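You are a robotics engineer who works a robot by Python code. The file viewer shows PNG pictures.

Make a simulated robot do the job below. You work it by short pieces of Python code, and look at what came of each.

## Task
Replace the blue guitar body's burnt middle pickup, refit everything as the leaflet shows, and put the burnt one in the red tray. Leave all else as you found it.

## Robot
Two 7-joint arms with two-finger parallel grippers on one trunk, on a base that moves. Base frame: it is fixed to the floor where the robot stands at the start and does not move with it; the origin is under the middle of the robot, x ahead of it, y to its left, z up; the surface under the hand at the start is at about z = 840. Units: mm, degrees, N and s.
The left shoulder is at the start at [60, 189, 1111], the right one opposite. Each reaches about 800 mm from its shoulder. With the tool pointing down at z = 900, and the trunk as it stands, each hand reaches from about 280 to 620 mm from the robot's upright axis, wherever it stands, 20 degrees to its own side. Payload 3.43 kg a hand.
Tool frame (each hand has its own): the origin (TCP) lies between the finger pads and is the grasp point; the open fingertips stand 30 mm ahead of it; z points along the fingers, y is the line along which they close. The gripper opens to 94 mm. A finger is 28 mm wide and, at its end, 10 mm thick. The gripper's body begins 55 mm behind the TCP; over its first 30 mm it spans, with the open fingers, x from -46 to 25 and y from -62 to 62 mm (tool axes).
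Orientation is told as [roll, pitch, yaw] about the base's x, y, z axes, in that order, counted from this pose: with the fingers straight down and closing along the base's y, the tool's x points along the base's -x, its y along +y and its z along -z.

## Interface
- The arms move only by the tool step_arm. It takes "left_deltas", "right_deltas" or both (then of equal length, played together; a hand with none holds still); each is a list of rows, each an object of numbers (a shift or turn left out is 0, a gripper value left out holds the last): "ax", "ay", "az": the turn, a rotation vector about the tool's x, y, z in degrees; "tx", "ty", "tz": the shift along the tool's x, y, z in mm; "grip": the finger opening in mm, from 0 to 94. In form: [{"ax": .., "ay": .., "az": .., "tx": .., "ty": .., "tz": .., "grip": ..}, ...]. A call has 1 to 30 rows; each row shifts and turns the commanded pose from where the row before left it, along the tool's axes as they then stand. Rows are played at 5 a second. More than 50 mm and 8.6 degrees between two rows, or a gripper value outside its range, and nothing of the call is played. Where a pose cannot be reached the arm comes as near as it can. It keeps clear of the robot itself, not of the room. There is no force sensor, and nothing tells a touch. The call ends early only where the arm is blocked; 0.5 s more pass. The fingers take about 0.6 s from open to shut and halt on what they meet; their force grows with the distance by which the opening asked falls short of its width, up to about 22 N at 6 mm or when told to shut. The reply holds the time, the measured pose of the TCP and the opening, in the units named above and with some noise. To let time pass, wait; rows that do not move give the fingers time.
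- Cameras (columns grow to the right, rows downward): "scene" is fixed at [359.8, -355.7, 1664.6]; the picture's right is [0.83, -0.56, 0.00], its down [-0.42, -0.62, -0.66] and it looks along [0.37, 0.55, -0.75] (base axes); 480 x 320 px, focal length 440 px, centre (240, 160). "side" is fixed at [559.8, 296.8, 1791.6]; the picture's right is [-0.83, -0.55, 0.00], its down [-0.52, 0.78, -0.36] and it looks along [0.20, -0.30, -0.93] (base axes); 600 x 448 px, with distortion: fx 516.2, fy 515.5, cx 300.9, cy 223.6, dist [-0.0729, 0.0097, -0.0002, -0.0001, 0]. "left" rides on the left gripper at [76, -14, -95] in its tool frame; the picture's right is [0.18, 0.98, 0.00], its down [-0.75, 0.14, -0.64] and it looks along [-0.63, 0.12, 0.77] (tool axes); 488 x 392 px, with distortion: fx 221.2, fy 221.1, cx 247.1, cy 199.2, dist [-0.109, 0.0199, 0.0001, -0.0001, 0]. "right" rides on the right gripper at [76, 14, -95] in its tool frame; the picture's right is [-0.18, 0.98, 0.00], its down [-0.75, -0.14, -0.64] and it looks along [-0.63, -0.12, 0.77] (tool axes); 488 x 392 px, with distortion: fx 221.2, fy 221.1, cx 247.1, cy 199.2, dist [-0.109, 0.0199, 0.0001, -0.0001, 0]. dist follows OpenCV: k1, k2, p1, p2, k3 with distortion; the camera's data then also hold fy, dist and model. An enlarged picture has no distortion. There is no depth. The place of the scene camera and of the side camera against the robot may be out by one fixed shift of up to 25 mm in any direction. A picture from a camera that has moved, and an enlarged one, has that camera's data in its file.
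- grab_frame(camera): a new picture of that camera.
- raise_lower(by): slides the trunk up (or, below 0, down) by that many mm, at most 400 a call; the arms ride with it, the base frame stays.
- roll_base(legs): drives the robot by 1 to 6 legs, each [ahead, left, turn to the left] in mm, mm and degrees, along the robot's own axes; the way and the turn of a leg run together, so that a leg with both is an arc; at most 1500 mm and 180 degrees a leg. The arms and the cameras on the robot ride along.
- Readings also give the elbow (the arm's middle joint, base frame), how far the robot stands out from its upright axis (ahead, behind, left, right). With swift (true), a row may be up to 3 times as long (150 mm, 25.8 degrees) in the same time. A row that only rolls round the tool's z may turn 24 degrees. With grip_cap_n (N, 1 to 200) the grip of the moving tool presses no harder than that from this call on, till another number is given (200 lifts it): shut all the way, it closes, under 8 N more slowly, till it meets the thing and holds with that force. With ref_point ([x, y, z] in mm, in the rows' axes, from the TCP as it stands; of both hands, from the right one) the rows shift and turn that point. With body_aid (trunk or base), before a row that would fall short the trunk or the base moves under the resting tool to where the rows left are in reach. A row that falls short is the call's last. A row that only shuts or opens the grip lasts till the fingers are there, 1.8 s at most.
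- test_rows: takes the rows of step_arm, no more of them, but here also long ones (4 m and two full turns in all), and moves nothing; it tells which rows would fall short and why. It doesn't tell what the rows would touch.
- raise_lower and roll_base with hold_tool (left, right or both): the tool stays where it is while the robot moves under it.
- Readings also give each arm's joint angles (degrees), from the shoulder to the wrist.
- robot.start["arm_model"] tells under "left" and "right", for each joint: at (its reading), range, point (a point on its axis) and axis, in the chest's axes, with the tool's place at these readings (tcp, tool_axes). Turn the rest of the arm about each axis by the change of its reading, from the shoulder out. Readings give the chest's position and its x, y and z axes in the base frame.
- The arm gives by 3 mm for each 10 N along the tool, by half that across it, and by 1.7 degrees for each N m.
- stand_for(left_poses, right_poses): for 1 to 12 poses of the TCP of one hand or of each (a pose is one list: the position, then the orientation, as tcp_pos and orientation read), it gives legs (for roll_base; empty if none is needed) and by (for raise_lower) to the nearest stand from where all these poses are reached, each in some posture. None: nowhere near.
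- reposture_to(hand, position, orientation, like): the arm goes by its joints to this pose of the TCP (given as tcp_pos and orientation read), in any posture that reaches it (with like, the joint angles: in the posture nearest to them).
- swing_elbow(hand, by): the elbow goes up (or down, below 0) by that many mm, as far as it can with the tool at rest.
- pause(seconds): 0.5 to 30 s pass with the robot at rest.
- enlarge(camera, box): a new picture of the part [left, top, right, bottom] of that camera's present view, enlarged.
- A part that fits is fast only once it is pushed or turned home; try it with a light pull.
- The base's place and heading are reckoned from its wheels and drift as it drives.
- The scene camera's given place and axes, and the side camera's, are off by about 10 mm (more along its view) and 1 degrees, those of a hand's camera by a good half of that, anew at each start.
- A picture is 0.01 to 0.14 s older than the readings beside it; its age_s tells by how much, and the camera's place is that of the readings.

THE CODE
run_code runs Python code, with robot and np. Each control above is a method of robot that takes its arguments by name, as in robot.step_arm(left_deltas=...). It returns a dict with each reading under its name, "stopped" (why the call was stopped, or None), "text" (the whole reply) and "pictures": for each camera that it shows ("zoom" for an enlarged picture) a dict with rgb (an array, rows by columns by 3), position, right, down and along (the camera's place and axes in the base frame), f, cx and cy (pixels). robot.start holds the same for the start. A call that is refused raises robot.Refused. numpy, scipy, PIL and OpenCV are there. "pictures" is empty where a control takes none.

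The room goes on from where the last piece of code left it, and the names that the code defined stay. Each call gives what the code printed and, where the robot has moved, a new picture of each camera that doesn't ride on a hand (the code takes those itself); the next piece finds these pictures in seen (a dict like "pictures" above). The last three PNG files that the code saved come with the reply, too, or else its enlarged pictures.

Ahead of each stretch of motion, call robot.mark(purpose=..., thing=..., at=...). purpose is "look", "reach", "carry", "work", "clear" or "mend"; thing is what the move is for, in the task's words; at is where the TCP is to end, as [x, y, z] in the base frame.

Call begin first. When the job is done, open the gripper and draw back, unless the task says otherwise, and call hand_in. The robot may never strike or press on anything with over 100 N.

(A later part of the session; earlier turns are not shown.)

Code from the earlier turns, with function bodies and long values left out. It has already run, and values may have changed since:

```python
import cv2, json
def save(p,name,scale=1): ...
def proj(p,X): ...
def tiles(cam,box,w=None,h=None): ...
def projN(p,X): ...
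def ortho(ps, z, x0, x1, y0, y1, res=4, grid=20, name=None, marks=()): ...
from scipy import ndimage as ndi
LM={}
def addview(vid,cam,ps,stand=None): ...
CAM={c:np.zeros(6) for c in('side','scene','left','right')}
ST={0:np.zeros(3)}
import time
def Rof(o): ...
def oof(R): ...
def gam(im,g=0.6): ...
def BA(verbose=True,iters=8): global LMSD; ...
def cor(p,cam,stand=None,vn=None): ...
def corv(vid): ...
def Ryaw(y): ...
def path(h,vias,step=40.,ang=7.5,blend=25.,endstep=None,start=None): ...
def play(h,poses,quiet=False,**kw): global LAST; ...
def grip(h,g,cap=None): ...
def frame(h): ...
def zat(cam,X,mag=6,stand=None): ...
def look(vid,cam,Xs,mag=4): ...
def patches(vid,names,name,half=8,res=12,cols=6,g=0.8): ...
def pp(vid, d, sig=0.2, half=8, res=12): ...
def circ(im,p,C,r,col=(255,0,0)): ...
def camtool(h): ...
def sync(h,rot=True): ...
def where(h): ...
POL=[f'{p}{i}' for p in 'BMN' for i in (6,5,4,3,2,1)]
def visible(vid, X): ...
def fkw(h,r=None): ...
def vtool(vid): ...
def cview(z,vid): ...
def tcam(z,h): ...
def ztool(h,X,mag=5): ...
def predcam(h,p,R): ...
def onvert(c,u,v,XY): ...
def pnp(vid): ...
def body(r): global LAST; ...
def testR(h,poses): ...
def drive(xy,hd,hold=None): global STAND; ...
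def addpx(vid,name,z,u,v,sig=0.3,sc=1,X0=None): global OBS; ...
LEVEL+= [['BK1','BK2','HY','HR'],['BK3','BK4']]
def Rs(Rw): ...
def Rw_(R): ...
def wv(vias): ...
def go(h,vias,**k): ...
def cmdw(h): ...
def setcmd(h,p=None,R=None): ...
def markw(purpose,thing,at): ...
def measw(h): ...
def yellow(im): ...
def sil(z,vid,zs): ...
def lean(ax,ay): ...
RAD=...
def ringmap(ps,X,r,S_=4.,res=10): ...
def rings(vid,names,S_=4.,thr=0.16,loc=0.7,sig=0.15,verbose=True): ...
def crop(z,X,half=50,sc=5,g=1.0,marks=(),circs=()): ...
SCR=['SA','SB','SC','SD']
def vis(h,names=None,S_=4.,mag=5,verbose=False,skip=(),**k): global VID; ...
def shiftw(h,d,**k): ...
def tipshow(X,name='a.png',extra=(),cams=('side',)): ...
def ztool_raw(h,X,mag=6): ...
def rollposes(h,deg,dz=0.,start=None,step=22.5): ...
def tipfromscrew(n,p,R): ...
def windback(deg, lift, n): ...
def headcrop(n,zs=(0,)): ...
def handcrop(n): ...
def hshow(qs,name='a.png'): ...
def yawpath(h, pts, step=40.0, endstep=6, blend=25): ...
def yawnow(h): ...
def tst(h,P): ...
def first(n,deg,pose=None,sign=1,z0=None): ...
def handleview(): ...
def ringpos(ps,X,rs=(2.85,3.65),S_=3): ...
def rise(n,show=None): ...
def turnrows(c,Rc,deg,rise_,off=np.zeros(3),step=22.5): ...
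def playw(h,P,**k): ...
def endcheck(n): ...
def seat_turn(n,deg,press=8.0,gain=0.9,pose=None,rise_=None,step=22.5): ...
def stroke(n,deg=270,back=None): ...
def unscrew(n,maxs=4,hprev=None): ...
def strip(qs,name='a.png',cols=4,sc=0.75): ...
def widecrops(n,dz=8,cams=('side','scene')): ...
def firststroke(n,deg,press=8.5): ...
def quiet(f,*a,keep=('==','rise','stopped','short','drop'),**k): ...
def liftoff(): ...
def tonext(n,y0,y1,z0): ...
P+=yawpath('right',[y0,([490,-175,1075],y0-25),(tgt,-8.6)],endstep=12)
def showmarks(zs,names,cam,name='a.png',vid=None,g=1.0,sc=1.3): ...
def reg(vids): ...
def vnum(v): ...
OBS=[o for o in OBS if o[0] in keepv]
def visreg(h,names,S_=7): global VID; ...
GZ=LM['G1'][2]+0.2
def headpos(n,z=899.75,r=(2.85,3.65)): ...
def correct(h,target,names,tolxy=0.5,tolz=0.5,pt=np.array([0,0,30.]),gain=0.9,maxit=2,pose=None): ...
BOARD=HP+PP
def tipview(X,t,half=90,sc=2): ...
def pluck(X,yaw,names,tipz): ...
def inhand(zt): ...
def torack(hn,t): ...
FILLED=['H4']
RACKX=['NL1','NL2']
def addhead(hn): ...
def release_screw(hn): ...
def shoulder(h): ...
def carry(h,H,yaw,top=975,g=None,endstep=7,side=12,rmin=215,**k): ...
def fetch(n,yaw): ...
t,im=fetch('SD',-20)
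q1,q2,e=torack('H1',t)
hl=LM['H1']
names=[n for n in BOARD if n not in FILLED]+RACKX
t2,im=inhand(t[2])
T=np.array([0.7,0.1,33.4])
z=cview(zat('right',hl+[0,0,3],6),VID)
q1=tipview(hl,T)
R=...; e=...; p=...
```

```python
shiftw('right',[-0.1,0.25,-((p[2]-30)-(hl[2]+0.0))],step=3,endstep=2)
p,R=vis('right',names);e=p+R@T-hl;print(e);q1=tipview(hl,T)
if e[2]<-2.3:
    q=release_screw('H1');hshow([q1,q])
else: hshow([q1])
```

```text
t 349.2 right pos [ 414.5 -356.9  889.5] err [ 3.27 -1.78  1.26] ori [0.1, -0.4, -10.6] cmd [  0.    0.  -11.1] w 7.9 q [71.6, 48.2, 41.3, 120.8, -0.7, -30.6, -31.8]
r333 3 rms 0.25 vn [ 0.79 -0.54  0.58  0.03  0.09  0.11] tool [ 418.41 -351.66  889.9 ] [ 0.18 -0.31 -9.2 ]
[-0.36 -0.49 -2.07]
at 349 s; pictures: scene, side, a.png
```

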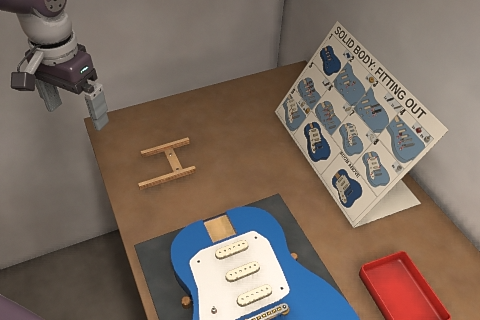

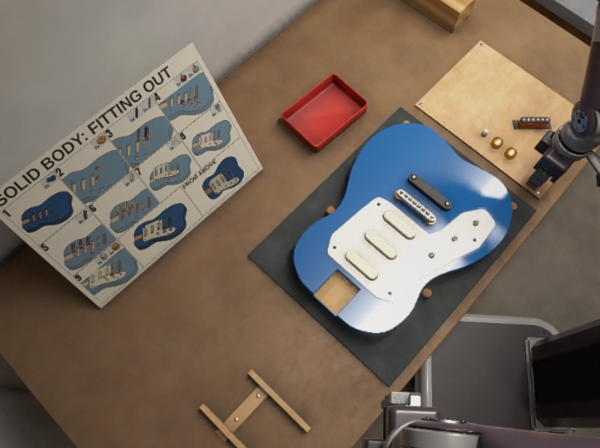

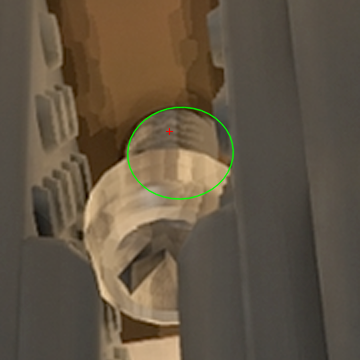

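```python
shiftw('right',[0.3,0.3,-1.2],step=3,endstep=2,quiet=True)
q=release_screw('H1');hshow([q])
P=path('right',wv([(cmdw('right')[0]+[0,0,40],-9.6,19),([520,-360,975],-9.6,30)]),blend=25)
if tst('right',P): play('right',P)
T2side=tiles('side',[310,165,510,320]);addview('side2','side',T2side)
g2=ortho(corv('side2'),GZ,440,710,-230,90,3.5,name='b.png')
```

```text
t: 350.5
left_tcp_pos: [470.1, 264.0, 1181.0]
left_orientation: [0.2, 0.1, 28.6]
left_gripper_width: 94.1
left_joint angles: [-3.0, 5.4, 44.0, 74.4, 0.0, 56.2, 3.0]
left_elbow: [249.7, 162.0, 1508.6]
right_tcp_pos: [414.8, -355.3, 890.0]
right_orientation: [0.0, -0.1, -10.6]
right_gripper_width: 18.9
right_joint angles: [71.0, 48.1, 41.2, 120.8, -0.2, -30.2, -31.6]
right_elbow: [491.4, -426.5, 1347.1]
right joints allow a turn about the tool's z of: [200.0, -140.0]
trunk travel left (down, up): [-847.0, 143.0]
robot x, y, heading: [146.5, -103.3, 28.5]
stands out: [509.0, 251.0, 260.0, 526.0]
chest position: [145.6, -103.1, 1273.9]
chest axes: [[0.878, 0.4787, -0.001], [-0.4787, 0.878, 0.0011], [0.0014, -0.0005, 1.0]]
stopped in row 1 (right hand): the arm was blocked; the commanded pose is now the measured one
Traceback (most recent call last):
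  File "code93", line 3, in <module>
    q=release_screw('H1');hshow([q])
  File "code85", line 9, in release_screw
    p0,R0_=cmdw('right');playw('right',[(p0+[0,0,-0.5],R0_,19)],quiet=True);FILLED.append(hn)
                         ~~~~~^^^^^^^^^^^^^^^^^^^^^^^^^^^^^^^^^^^^^^^^^^^^^
  File "code66", line 6, in playw
    def playw(h,P,**k): return play(h,[(w2s(q[0]),Rs(q[1]),q[2] if len(q)>2 else None) for q in P],**k)
                               ~~~~^^^^^^^^^^^^^^^^^^^^^^^^^^^^^^^^^^^^^^^^^^^^^^^^^^^^^^^^^^^^^^^^^^^^
  File "code19", line 41, in play
    print(r['text']);raise RuntimeError('stopped')
                     ^^^^^^^^^^^^^^^^^^^^^^^^^^^^^
RuntimeError: stopped
at 351 s; pictures: scene, side
```

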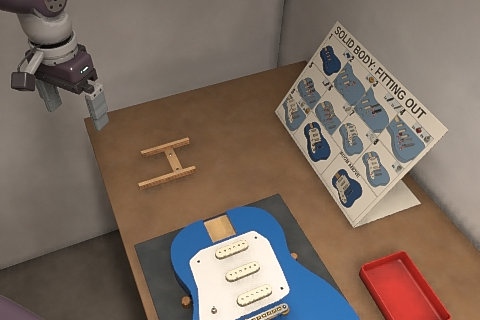

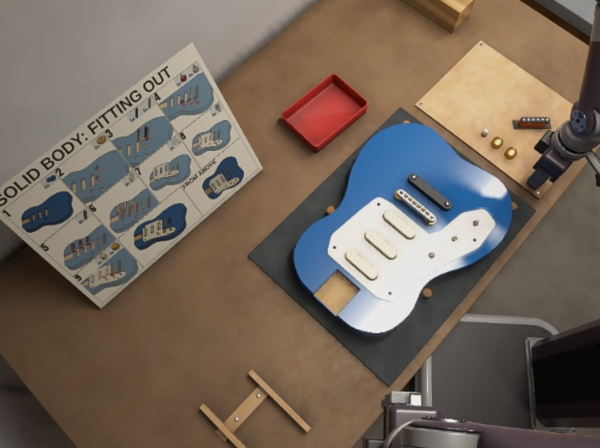

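```python
FILLED.append('H1')
p,R=vis('right',[n for n in BOARD if n not in FILLED]+RACKX);setcmd('right',p,R);addhead('H1')
z=cview(zat('right',hl+[0,0,3],3),VID);save(gam(z['rgb'],.75),'a.png',1.3)
P=path('right',wv([(p+[0,0,40],-9.6,19),([520,-360,975],-9.6,30)]),blend=25)
if tst('right',P): play('right',P)
T2side=tiles('side',[310,165,510,320]);addview('side2','side',T2side)
g2=ortho(corv('side2'),GZ,440,710,-230,90,3.5,name='b.png')
```

```text
r334 4 rms 0.30 vn [ 1.1  -1.05 -0.18  0.04  0.04  0.1 ] tool [ 419.47 -351.56  889.79] [ 0.06 -0.02 -9.22]
parked H1 [-0.17 -0.54] 0.36
5 every row is in reach
t 353.0 right pos [ 514.5 -366.   972.3] err [-0.64  0.73 -2.7 ] ori [-0.4, -0.2, -11.1] cmd [  0.    0.  -11.1] w 30.5 q [57.6, 34.5, 26.4, 123.6, 3.5, -4.9, -21.4]
at 353 s; pictures: scene, side, a.png, b.png
```

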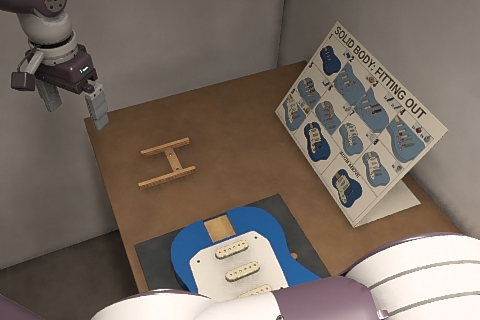

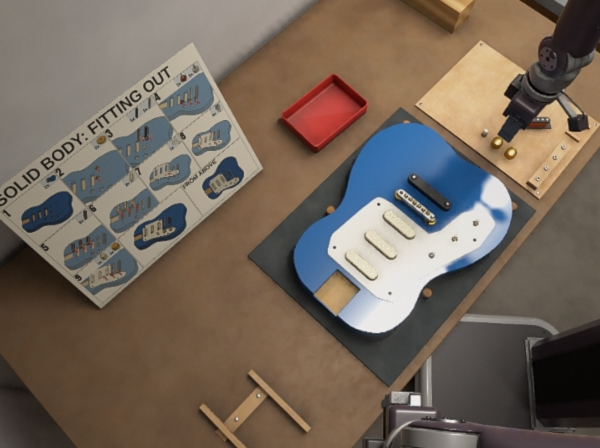

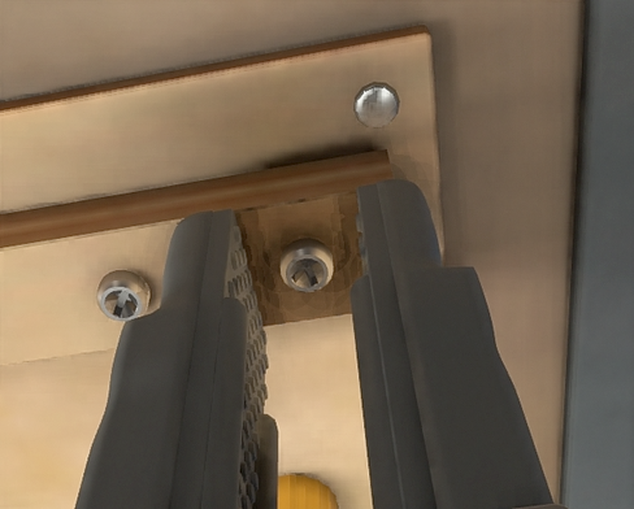

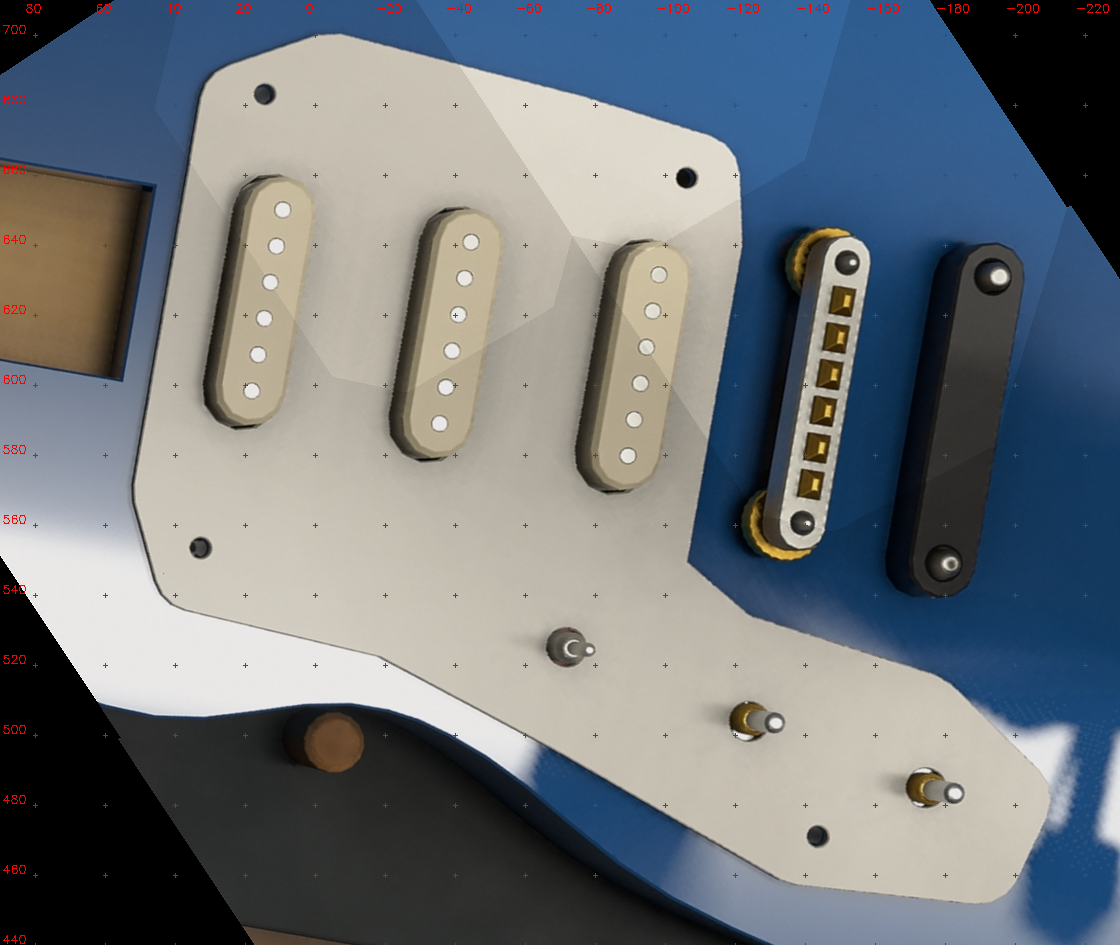

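```python
for n,s in zip(('GA','GB','GC','GD'),SCR):
    X=np.r_[LM[s][:2],GZ];best=max(((ringpos(corv('side2'),X,(r,),1.5),r) for r in(2.8,2.9,3.0,3.1,3.2,3.3)),key=lambda a:a[0][1])
    print(n,best);LM[n]=X+np.r_[best[0][0],0];LMSD[n]=np.zeros(3);RAD[n]=3.05
for n in('Q1','Q2','Q3'): print(n,ringpos(corv('side2'),LM[n],(5.8,),1.5),ringpos(corv('side1'),LM[n],(5.8,),1.5))
def edgeline(ps,A_,B_,z,w=3,res=20):
    A_=np.array(A_,float);B_=np.array(B_,float);e=(B_-A_)/np.linalg.norm(B_-A_);n=np.array([-e[1],e[0]]);out=[]
    s=np.arange(-w,w,1/res)
    for u in np.linspace(0.12,0.88,15):
        C=A_+(B_-A_)*u;X=np.c_[C+s[:,None]*n,np.full(len(s),z)]
        for p in ps:
            uu,vv=projN(p,X);H,W=p['rgb'].shape[:2]
            if uu.min()>2 and vv.min()>2 and uu.max()<W-3 and vv.max()<H-3:
                im=cv2.remap(np.ascontiguousarray(p['rgb']),uu[None].astype('f4'),vv[None].astype('f4'),cv2.INTER_CUBIC)[0].astype(float)
                g=np.linalg.norm(ndi.gaussian_filter1d(im,3,axis=0,order=1),axis=1);out.append(C+s[g.argmax()]*n);break
    P=np.array(out);m=np.median((P-A_)@n);P=P[np.abs((P-A_)@n-m)<0.9];c=P.mean(0);d=np.linalg.svd(P-c)[2][0];d*=np.sign(d@e);return c,d
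cO,eO=edgeline(corv('side2'),[522.6,-18.6],[458,-135.7],GZ);cA,eA=edgeline(corv('side2'),[549.4,-106.6],[534.3,-124.3],GZ);cB,eB=edgeline(corv('side2'),[534.3,-124.3],[516.9,-178],GZ)
nO=np.array([-eO[1],eO[0]]);print(cO,eO,nO,eA,eB)
s=np.linalg.solve(np.c_[eA,-eB],cB-cA);G2p=cA+eA*s[0];print('G2',G2p,LM['G2'],'width',(G2p-cO)@nO)
dA=14*abs((eA@nO)/(eA@eO));dB=14*abs((eB@nO)/(eB@eO));print(dA,dB)
WG=(G2p-cO)@nO+(dA+dB)/2;CG=G2p+nO*((dA+dB)/2-WG/2)+eO*0.3;YG=np.degrees(np.arctan2(-eO[1],-eO[0]));print(WG,CG,YG)
pl,Rl=measw('left');setcmd('left',pl);print(cmdw('left')[0],yawnow('left'))
markw('reach','pickguard',[*CG,920.5])
P=path('left',wv([([495,-40,1030],YG-5,76),([*CG,985],YG,72),([*CG,946],YG,70)]),blend=45,endstep=6)
if tst('left',P): play('left',P)
f=frame('left');save(f,'a.png',2)
```

```text
GA ((array([ 0.32, -0.09]), np.float64(0.5507917464708806)), 2.9)
GB ((array([ 0.07, -0.08]), np.float64(0.5635733816192656)), 2.8)
GC ((array([0.37, 0.02]), np.float64(0.4870310164463251)), 2.8)
GD ((array([0.02, 0.24]), np.float64(0.5394915961227135)), 2.9)
Q1 (array([ 0.02, -0.06]), np.float64(0.27988250562115136)) (array([-0.06, -0.09]), np.float64(0.26918288973745386))
Q2 (array([ 0.04, -0.08]), np.float64(0.2656972721951456)) (array([ 0.05, -0.19]), np.float64(0.26468628402754923))
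Q3 (array([0.16, 0.07]), np.float64(0.36511359348022)) (array([0.03, 0.04]), np.float64(0.3662923964111616))
[490.22 -77.1 ] [-0.48 -0.88] [ 0.88 -0.48] [-0.66 -0.75] [-0.3  -0.95]
G2 [ 533.99 -123.98] [ 534.14 -124.36  891.61] width 60.956461356720276
3.0434414923451305 2.7568602662549044
63.8566122360203 [ 508.42 -110.24] 61.15687809198143
[ 458.68  269.9  1180.49] 30.09708011135744
14 every row is in reach
t 356.7 left pos [ 509.5 -117.2  946.2] err [-0.59 -0.46  0.2 ] ori [0.0, 0.0, 59.8] cmd [ 0.    0.   59.66] w 70.9 q [-55.9, 46.4, 41.0, 59.7, 0.0, 32.9, 87.1]
at 357 s; pictures: scene, side, a.png
```

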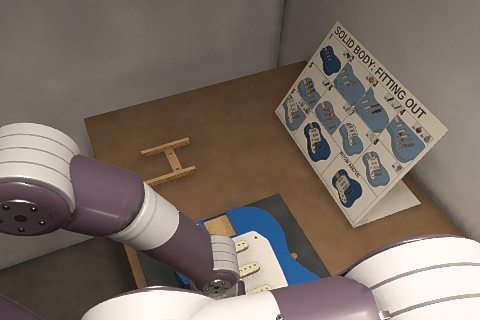

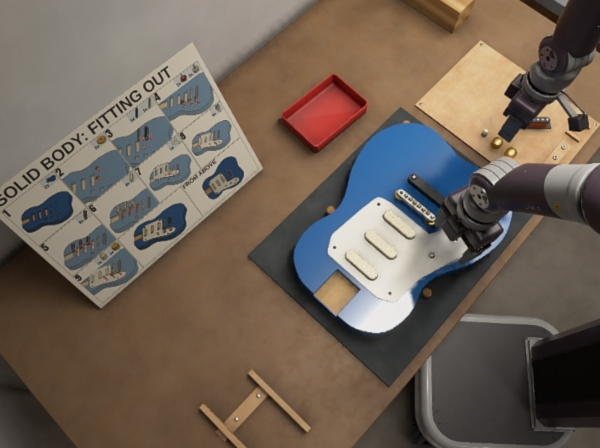

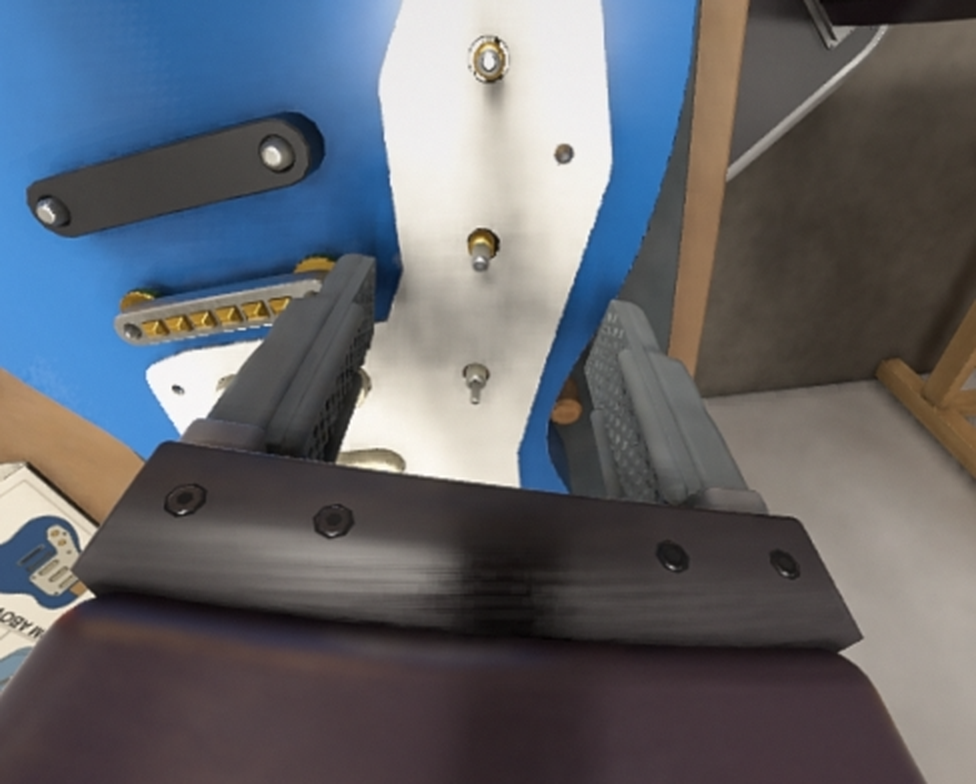

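```python
for n in('GA','GB','GC','GD'): RAD[n]=2.9
GH=['Q1','Q2','Q3','GA','GB','GC','GD']
LM['E1']=np.array([635.5,-188.5,903]);LM['E2']=np.array([548.5,-173.5,903]);LM['F1']=np.array([634,-144.5,906.5]);LM['F2']=np.array([560,-132,906.5])
look('l400','left',GH+['G1','G2','G3','E1','E2','F1','F2'],mag=5);rings('l400',GH);VID='l400';p,R=pnp('l400')
print('cmd',cmdw('left')[0],'err to grasp',np.r_[CG,0][:2]-(p+R@[0,0,30])[:2])
nm=['G1','G2','T1','T2','T3','E1','E2','F1','F2']
save(np.vstack([patches(v,nm,None,cols=9,half=8,res=8) for v in('l400','side2')]),'a.png')
```

```text
Q1(1.00,-1.06|0.27) Q2(0.95,-1.04|0.31) Q3(0.96,-1.38|0.19) GB(0.23,-1.50|0.40) GD(0.99,-1.53|0.32) 
l400 5 rms 1.14 vn [ 1.28  0.65  0.05 -0.07  0.01 -0.03] tool [ 506.23 -109.61  946.17] [ 0.13 -0.12 61.34]
cmd [ 508.42 -110.24  946.  ] err to grasp [ 2.22 -0.71]
at 357 s; pictures: a.png
```

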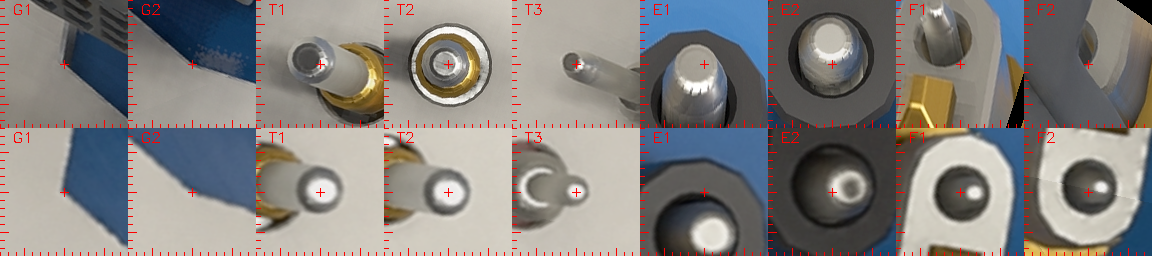

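```python
k=dict(half=8,res=8,sig=0.2)
d1=dict(G1=(65,63),G2=(64,65),T1=(57,59),T2=(59,63),T3=(59,61),E1=(52,59),E2=(62,39),F1=(41,8))
d2=dict(G1=(64,64),G2=(64,64),T1=(65,62),T2=(64,64),T3=(65,64),E1=(71,107),E2=(83,58),F1=(78,64))
pp('l400',d1,**k);pp('side2',d2,**k)
rings('side2',GH,S_=1.5);LEVEL[2]+=['GA','GB','GC','GD'];LEVEL.append(['E1','E2'])
for n in list(LM):
    if n.startswith('RH'): OBS=[o for o in OBS if o[1]!=n]
OBS=[o for o in OBS if not(o[1] in('NL1','NL2') and vnum(o[0])>300)]
keepLMSD={n:LMSD[n] for n in LMSD if n.startswith('RH')}
t=time.time();BA(False,iters=4);LMSD.update(keepLMSD);print(time.time()-t,CAM,ST)
for n in('GA','GB','GC','GD','Q1','Q2','Q3','T1','T2','T3','E1','E2','F1','G2','M1','H1','NP1'): print(n,LM[n])
p,R=pnp('l400');GZ=LM['Q1'][2]
cO,eO=edgeline(corv('side2'),[522.6,-18.6],[458,-135.7],GZ);cO2,eO2=edgeline(corv('l400'),[500,-60],[458,-135.7],GZ);print((cO2-cO)@nO,eO,eO2)
z=cview(zat('left',[*CG,890],3),'l400');im=gam(z['rgb'],.9).copy()
def fingers(im,z,C,yaw,w,zz):
    R=Ryaw(yaw)
    for s in(-1,1):
        pts=[proj(z,np.r_[C,zz]+R@np.array([x,s*y,0])) for x,y in((14,w/2),(-14,w/2),(-14,w/2+10),(14,w/2+10))]
        cv2.polylines(im,[np.int32(pts)],True,(255,0,0),1)
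fingers(im,z,CG,YG,WG,GZ-1);save(im,'a.png',2)
```

```text
Q1(0.02,-0.06|0.28) Q2(0.04,-0.08|0.27) Q3(0.16,0.07|0.37) GA(0.00,0.00|0.55) GB(0.01,-0.01|0.48) GC(-0.03,-0.04|0.48) GD(-0.00,0.00|0.54) 
10.548581838607788 {'side': array([-6.83, -4.71, -7.89,  0.07, -0.1 , -0.  ]), 'scene': array([  6.44, -13.93, -26.5 ,   0.43,   1.15,  -0.8 ]), 'left': array([ 2.16,  2.64,  4.58, -0.9 , -0.24, -0.29]), 'right': array([-3.63,  1.15,  2.28, -0.28,  0.08, -0.  ])} {0: array([0., 0., 0.]), 1: array([ 1.27, -0.61,  1.12]), 2: array([-3.47, -2.44,  1.27]), 3: array([ 1.74, -2.64,  1.22]), 4: array([-2.11, -1.86,  1.42])}
GA [683.14  14.6  891.47]
GB [ 659.19 -106.05  891.42]
GC [553.42  32.88 891.47]
GD [ 471.09 -143.83  891.36]
Q1 [ 503.9  -124.08  891.6 ]
Q2 [ 485.09 -174.63  891.61]
Q3 [525.01 -71.86 891.64]
T1 [ 504.46 -124.24  907.16]
T2 [ 484.94 -174.13  908.01]
T3 [525.05 -71.22 909.21]
E1 [ 630.09 -186.59  907.98]
E2 [ 549.26 -173.37  907.79]
F1 [ 633.7  -143.22  912.34]
G2 [ 534.22 -124.34  891.38]
M1 [639.85 -40.79 901.11]
H1 [ 418.44 -351.12  858.43]
NP1 [656.92  44.64 888.86]
l400 13 rms 0.51 vn [ 0.62  0.06 -0.12 -0.07  0.09 -0.07] tool [ 506.33 -109.64  945.91] [ 0.16 -0.11 61.34]
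0.1829839424761483 [-0.48 -0.88] [-0.5  -0.87]
at 357 s; pictures: a.png
```

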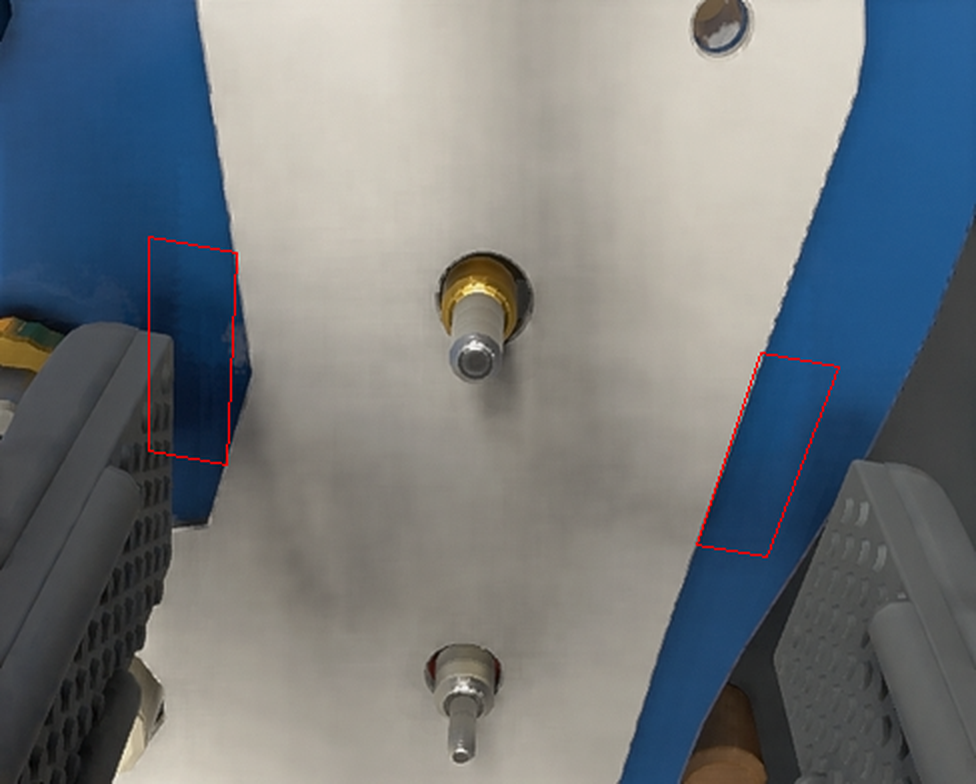

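```python
for n in('T1','T2'): RAD[n]=2.9
pc,Rc=cmdw('left');e=np.r_[CG,892.5]-(p+R@[0,0,30]);print(e)
go('left',[(pc+[e[0],e[1],-9],YG,69),(pc+e,YG,68)],step=9,endstep=3,blend=4)
p,R=vis('left',GH,verbose=True);e=np.r_[CG,892.5]-(p+R@[0,0,30]);print(e,'n',e[:2]@nO,'e',e[:2]@eO)
z=cview(zat('left',[*CG,890],3),VID);im=gam(z['rgb'],.8).copy();fingers(im,z,CG,YG,WG,GZ-1);save(im,'a.png',2)
```

```text
[  2.14  -0.69 -23.41]
t 357.8 left pos [ 509.2 -116.9  923. ] err [-3.01  0.58  0.41] ori [0.3, 0.1, 59.8] cmd [ 0.    0.   59.74] w 67.9 q [-55.9, 49.5, 40.4, 57.8, 0.1, 32.5, 87.1]
Q1(0.08,-1.48|0.24) Q2(0.20,-0.87|0.33) GD(0.45,-1.31|0.29) 
l335 3 rms 0.43 vn [ 0.41  1.16 -0.51 -0.09  0.06  0.02] tool [ 507.44 -110.32  922.92] [ 0.41  0.01 61.3 ]
[ 1.17 -0.02 -0.42] n 1.030074485683499 e -0.5459893163493827
at 358 s; pictures: scene, side, a.png
```

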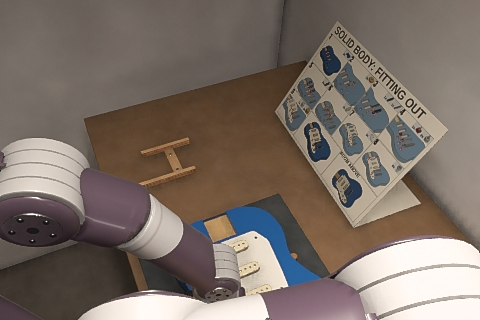

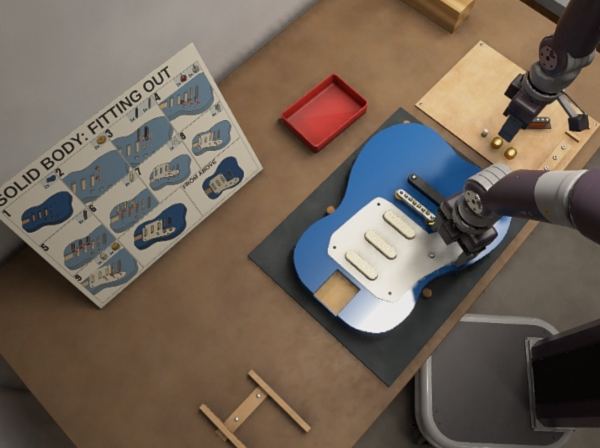

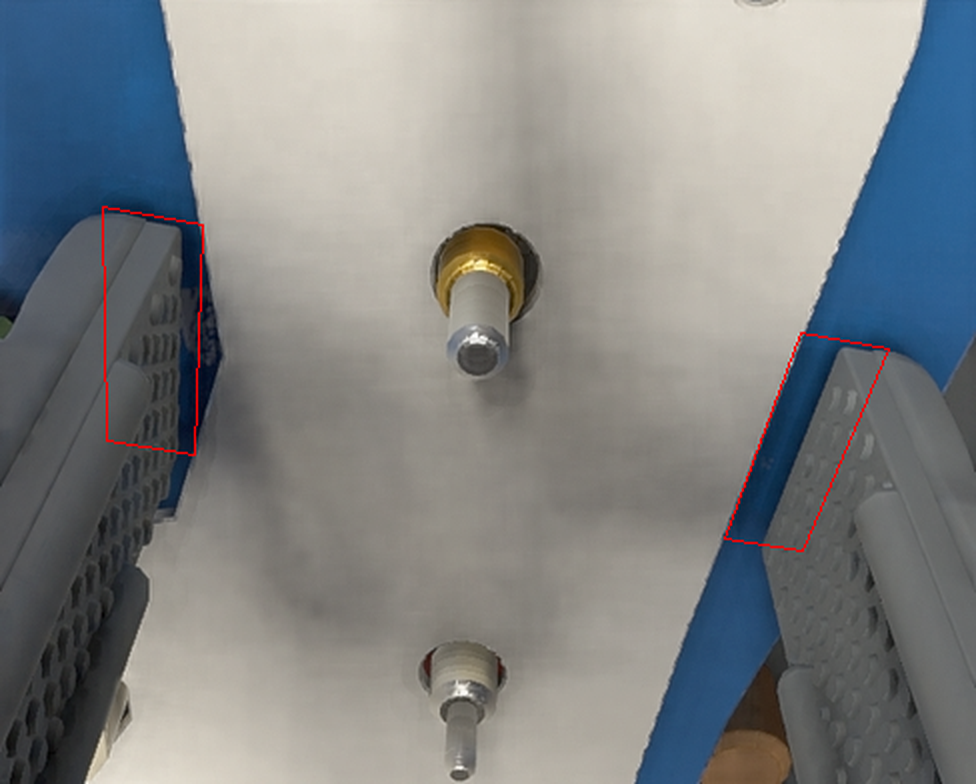

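```python
def Rerr(Rm,Rt): return Rt@Rm.T
pc,Rc=cmdw('left');Rc2=Rof([-0.3,0,oof(Rc)[2]-0.1])
playw('left',[(pc+np.r_[nO*0.9,-0.8],Rc2),(pc+np.r_[nO*0.9,-4.6],Rc2)])
p,R=vis('left',GH);print('z',p[2],'cmd',cmdw('left')[0][2],'n err',(CG-(p+R@[0,0,30])[:2])@nO)
grip('left',0)
p,R=vis('left',['Q1','Q2','GD','Q3']);PG0=(p.copy(),R.copy());CG0=cmdw('left');VG0=VID
z=cview(zat('left',[*CG,890],3),VID);im=gam(z['rgb'],.8).copy();save(im,'a.png',2)
```

```text
t 358.5 left pos [ 511.6 -118.2  920.3] err [-1.39 -0.26  2.31] ori [0.0, -0.1, 59.8] cmd [-0.3   0.   59.64] w 68.0 q [-55.9, 50.2, 40.4, 57.3, 0.2, 32.0, 87.0]
l336 5 rms 0.32 vn [ 2.15 -0.17 -0.41  0.01  0.09 -0.05] tool [ 508.81 -110.74  919.86] [-0.01  0.02 61.35]
z 919.8645814878981 cmd 917.992510043085 n err -0.5966813991780607
t 359.5 left pos [ 511.6 -118.2  920.3] err [-1.39 -0.26  2.31] ori [-0.1, -0.1, 59.8] cmd [-0.3   0.   59.64] w 63.4 q [-55.9, 50.3, 40.3, 57.2, 0.1, 32.0, 87.0]
l337 4 rms 0.38 vn [ 2.51 -0.08 -0.3   0.    0.1   0.11] tool [ 508.46 -110.47  919.79] [ 0.06 -0.01 61.17]
at 360 s; pictures: scene, side, a.png
```

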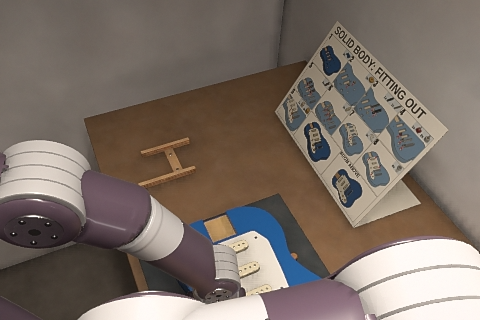

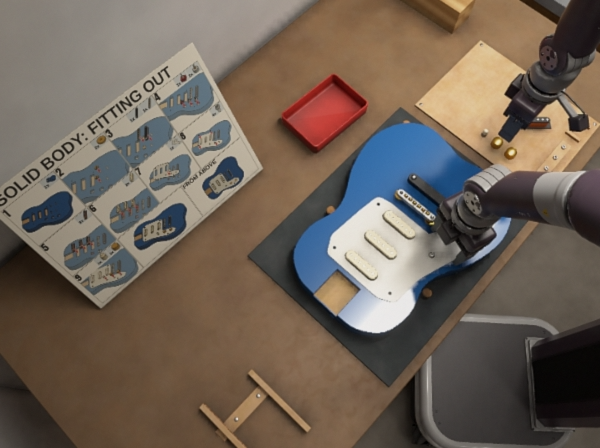

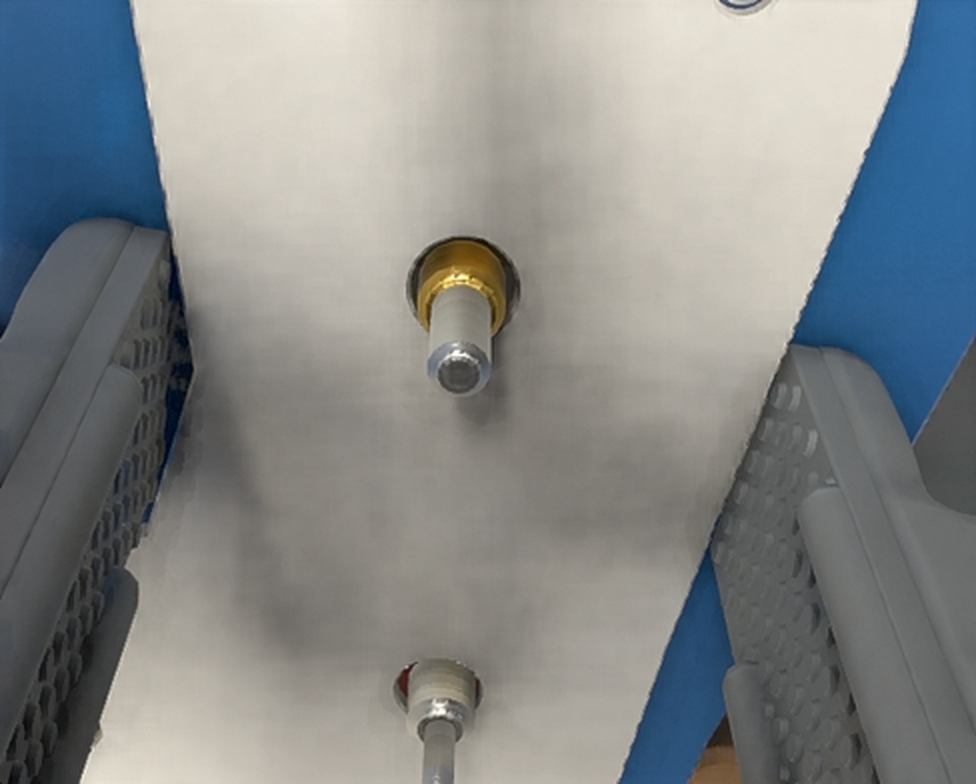

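```python
GM={n:LM[n].copy() for n in GH}
GT={n:PG0[1].T@(GM[n]-PG0[0]) for n in GH}
def guardfit(p,R,cams=('side','scene'),S_=3,show=None,Rg=None):
    # predicted from the hand's pose; refine by rings seen in the fixed cameras
    pred={n:p+R@GT[n] for n in GH};obs=[];ims=[]
    for c in cams:
        for n in('GA','GB','GC','GD','Q1','Q2','Q3'):
            f=cor(frame(c),c);u,v=proj(f,pred[n]);H,W=f['rgb'].shape[:2]
            if not(6<u<W-6 and 6<v<H-6): continue
            z=cor(zat(c,pred[n],6),c);d,s=ringpos([z],pred[n],(RAD[n],),S_)
            ims.append(crop(z,pred[n],half=35,sc=2,circs=[(pred[n]+np.r_[d,0],RAD[n])] if s>0.27 else [])['rgb'])
            if s>0.27: obs.append((c,n,z,pred[n]+np.r_[d,0]));print(c,n,d,'%.2f'%s,end=' | ')
    print()
    if show:
        while len(ims)%7: ims.append(np.zeros_like(ims[0]))
        save(np.vstack([np.hstack(ims[i:i+7]) for i in range(0,len(ims),7)]),show)
    return obs
markw('carry','pickguard',[*CG,960])
shiftw('left',[0,0,8],step=3,endstep=3)
p,R=PG0[0]+[0,0,6.1],PG0[1]
obs=guardfit(p,R,show='a.png')
z=zat('side',[600,-40,895],3);save(z,'b.png',1.5)
z=zat('left',[*CG,890],3);save(gam(z['rgb'],.8),'c.png',1.5)
```

```text
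t 360.6 left pos [ 510.8 -117.8  926.2] err [-2.19  0.14  0.21] ori [0.0, 0.0, 59.8] cmd [-0.3   0.   59.64] w 63.4 q [-55.9, 48.8, 40.5, 58.2, 0.2, 32.4, 86.9]
side GA [-0.06  0.16] 0.49 | side GB [ 0.45 -0.2 ] 0.49 | side GC [-0.31 -0.15] 0.47 | side Q3 [ 0.3 -0.6] 0.31 | scene GA [-0.17  0.59] 0.42 | scene GB [0.32 0.46] 0.37 |
at 361 s; pictures: scene, side, a.png, b.png, c.png
```

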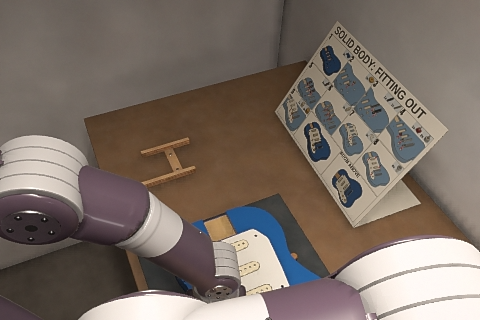

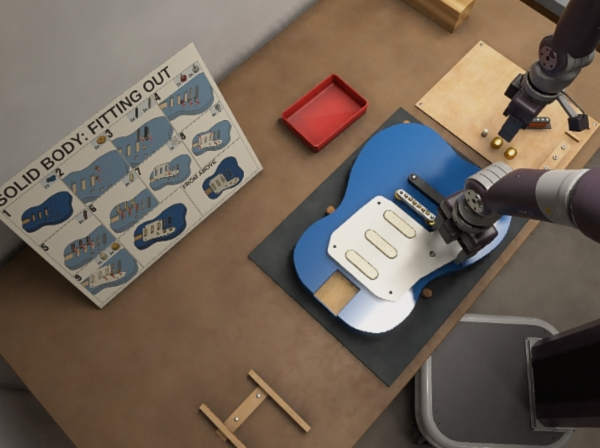

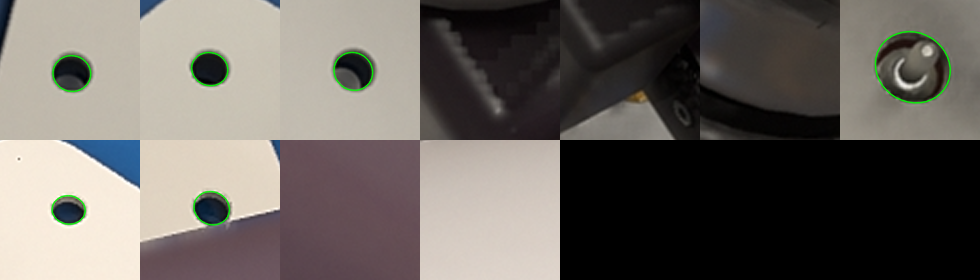

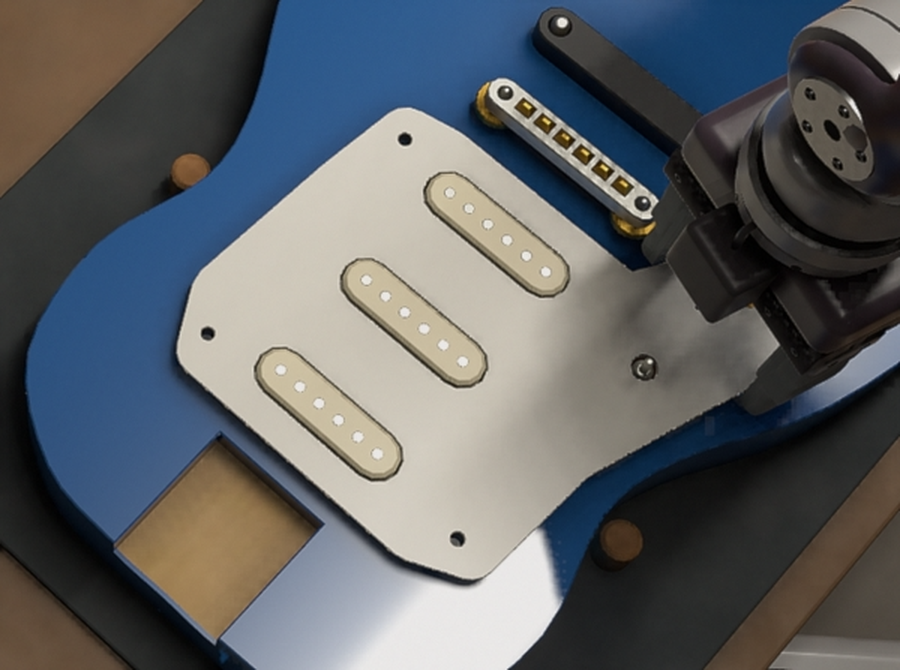

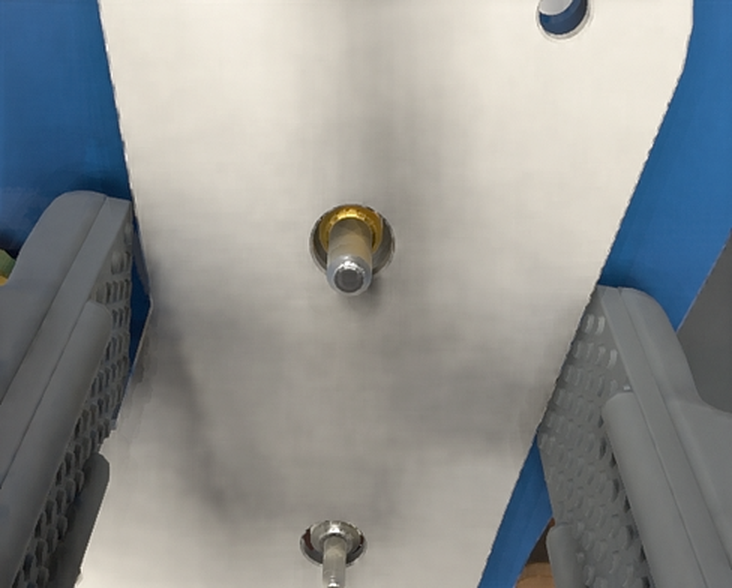

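```python
shiftw('left',[0,0,20],step=6,endstep=6)
CG1=cmdw('left')
TH=[cor(p_,'side') for p_ in tiles('side',[190,360,320,448])];ortho(TH,858,540,740,220,440,2.5,name='a.png')
TH2=[cor(p_,'scene') for p_ in tiles('scene',[130,130,210,195])];ortho(TH2,858,540,740,220,440,2.5,name='b.png')
obs=guardfit(PG0[0]+[0,0,26.1],PG0[1])
```

```text
t 361.9 left pos [ 510.3 -117.6  947.6] err [-2.69  0.34  1.61] ori [0.1, 0.0, 59.8] cmd [-0.3   0.   59.64] w 63.4 q [-55.7, 45.5, 40.5, 60.3, 0.3, 33.7, 86.7]
side GA [-0.    1.02] 0.49 | side GB [0.3  0.86] 0.56 | side GC [-0.28  0.75] 0.51 | scene GA [-0.13  1.47] 0.37 | scene GB [0.31 1.4 ] 0.39 |
at 362 s; pictures: scene, side, a.png, b.png
```

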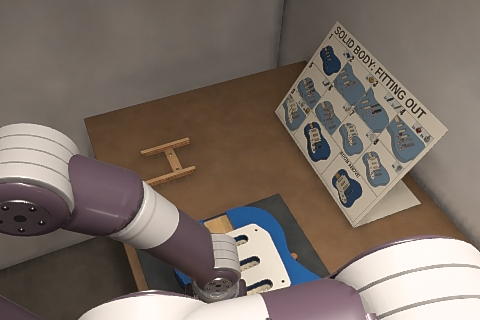

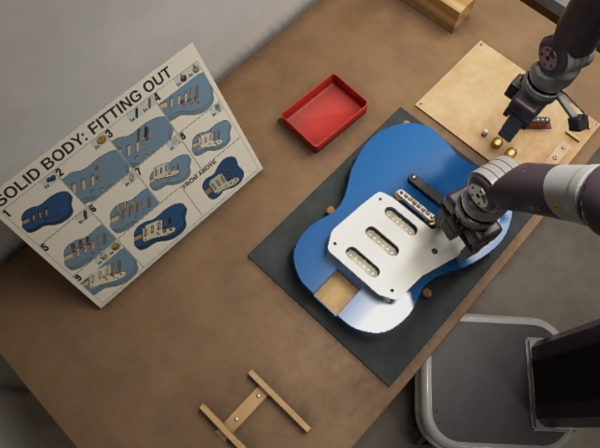

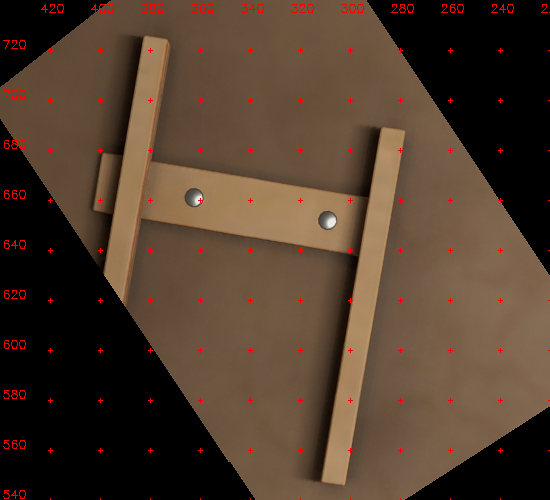

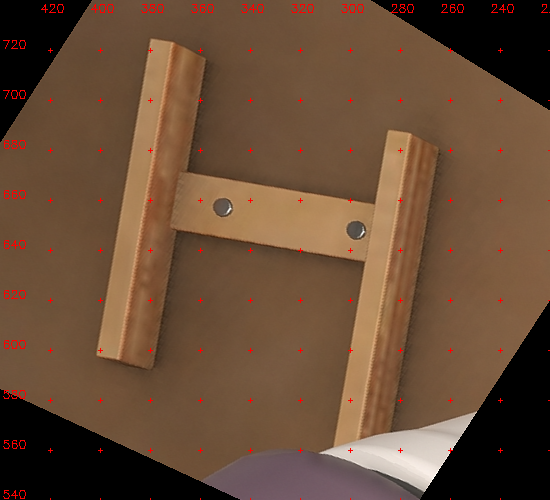

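```python
markw('carry','pickguard',[558,275,897])
pc,Rc=cmdw('left');HOLD=np.array([558,275,897.])
P=path('left',wv([(pc+[0,0,16],Rc),([545,200,962],Rc),([556,272,940],Rc),(HOLD,Rc)]),step=30,endstep=7,blend=30)
if tst('left',P): play('left',P)
T3side=tiles('side',[310,165,510,320]);addview('side3','side',T3side)
ortho(corv('side3'),888.9,440,710,-230,90,3.5,name='a.png');
```

```text
17 every row is in reach
t 365.7 left pos [566.5 268.7 897.3] err [-2.9   2.22  0.3 ] ori [0.0, 0.0, 59.8] cmd [-0.3   0.   59.64] w 63.4 q [-7.5, 63.1, 31.6, 47.0, 0.1, 38.3, 38.6]
at 366 s; pictures: scene, side, a.png
```

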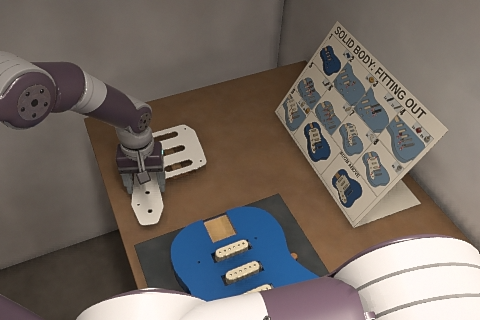

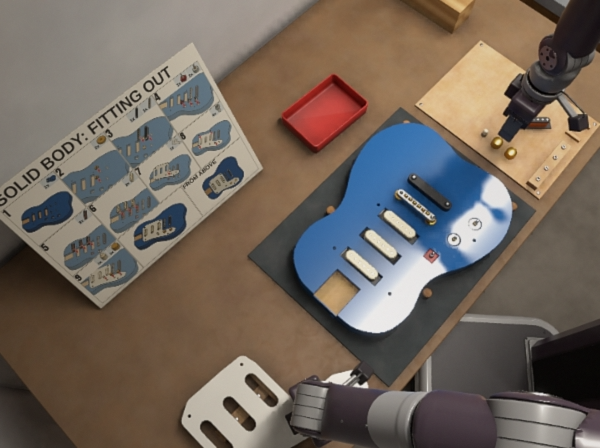

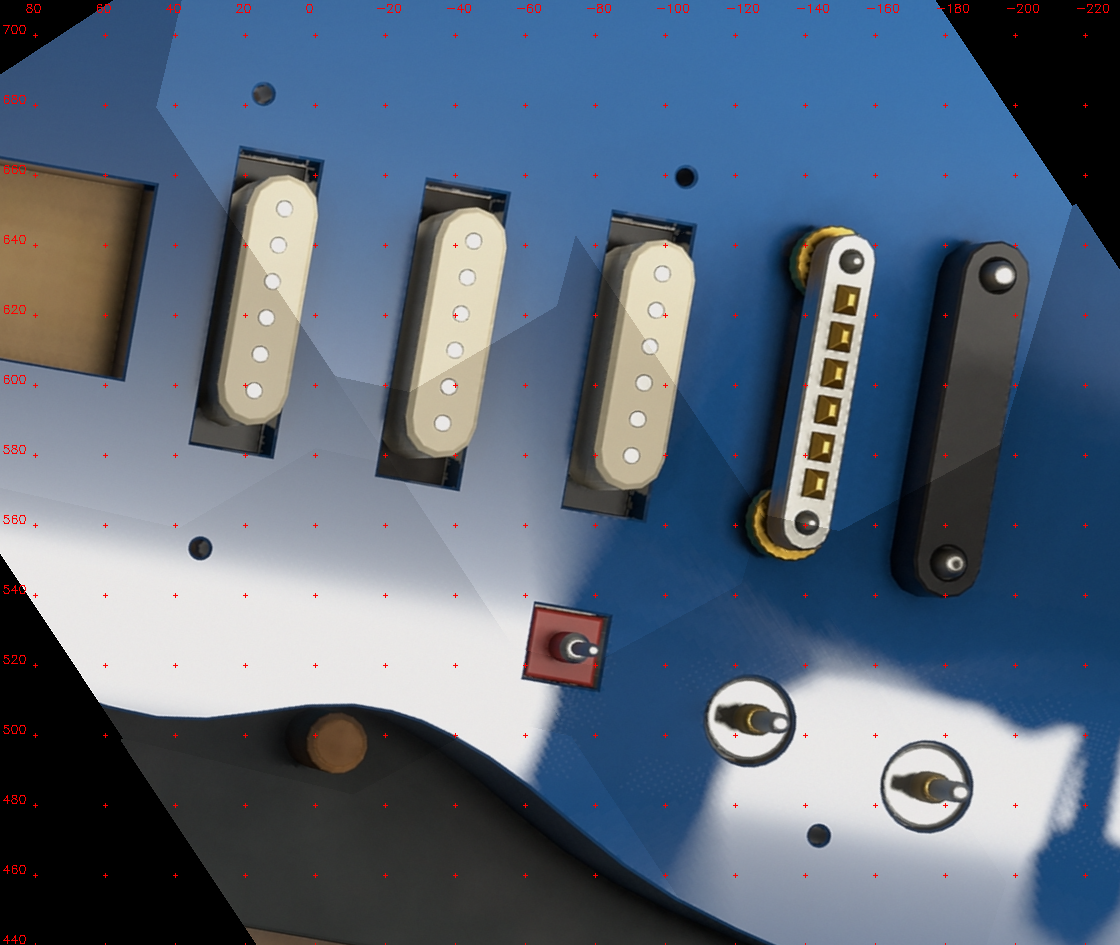

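```python
BZ=888.9
for n,s in zip(('DA','DB','DC','DD'),SCR):
    X=np.r_[LM[s][:2],BZ];best=max(((ringpos(corv('side3'),X,(r,),1.5),r) for r in(2.6,2.8,3.0,3.2,3.4)),key=lambda a:a[0][1])
    print(n,best[0][0],best[1]);LM[n]=X+np.r_[best[0][0],0];LMSD[n]=np.zeros(3);RAD[n]=best[1]
MP=np.array([LM[f'M{i}'] for i in range(1,7)]);MC=MP.mean(0);d=MP[0]-MP[-1];YM=np.degrees(np.arctan2(d[1],d[0]));print(MC,YM)
for c in 'BN':
    Q_=np.array([LM[f'{c}{i}'] for i in range(1,7)]);d=Q_[0]-Q_[-1];print(Q_.mean(0),np.degrees(np.arctan2(d[1],d[0])))
NB=[n for n in POL if n[0]!='M']
markw('reach','middle pickup cover',[MC[0],MC[1],922])
carry('right',[MC[0],MC[1],946],YM,top=975,g=34)
p,R=vis('right',POL)
z=cview(zat('right',MC-[0,0,8],3),VID);save(gam(z['rgb'],.8),'a.png',1.8)
```

```text
DA [ 0.36 -0.02] 3.4
DB [0.14 0.27] 2.6
DC [ 0.24 -0.16] 3.4
DD [ 0.08 -0.2 ] 3.4
[614.23 -36.42 901.13] -9.695037960606582
[605.14 -89.62 901.12] -9.700350065878968
[623.34  16.8  901.15] -9.716092233681712
r338 16 rms 0.33 vn [-0.12 -0.48  0.68  0.06 -0.02 -0.06] tool [613.83 -36.93 945.15] [-0.18 -0.33 -9.68]
at 369 s; pictures: scene, side, a.png
```

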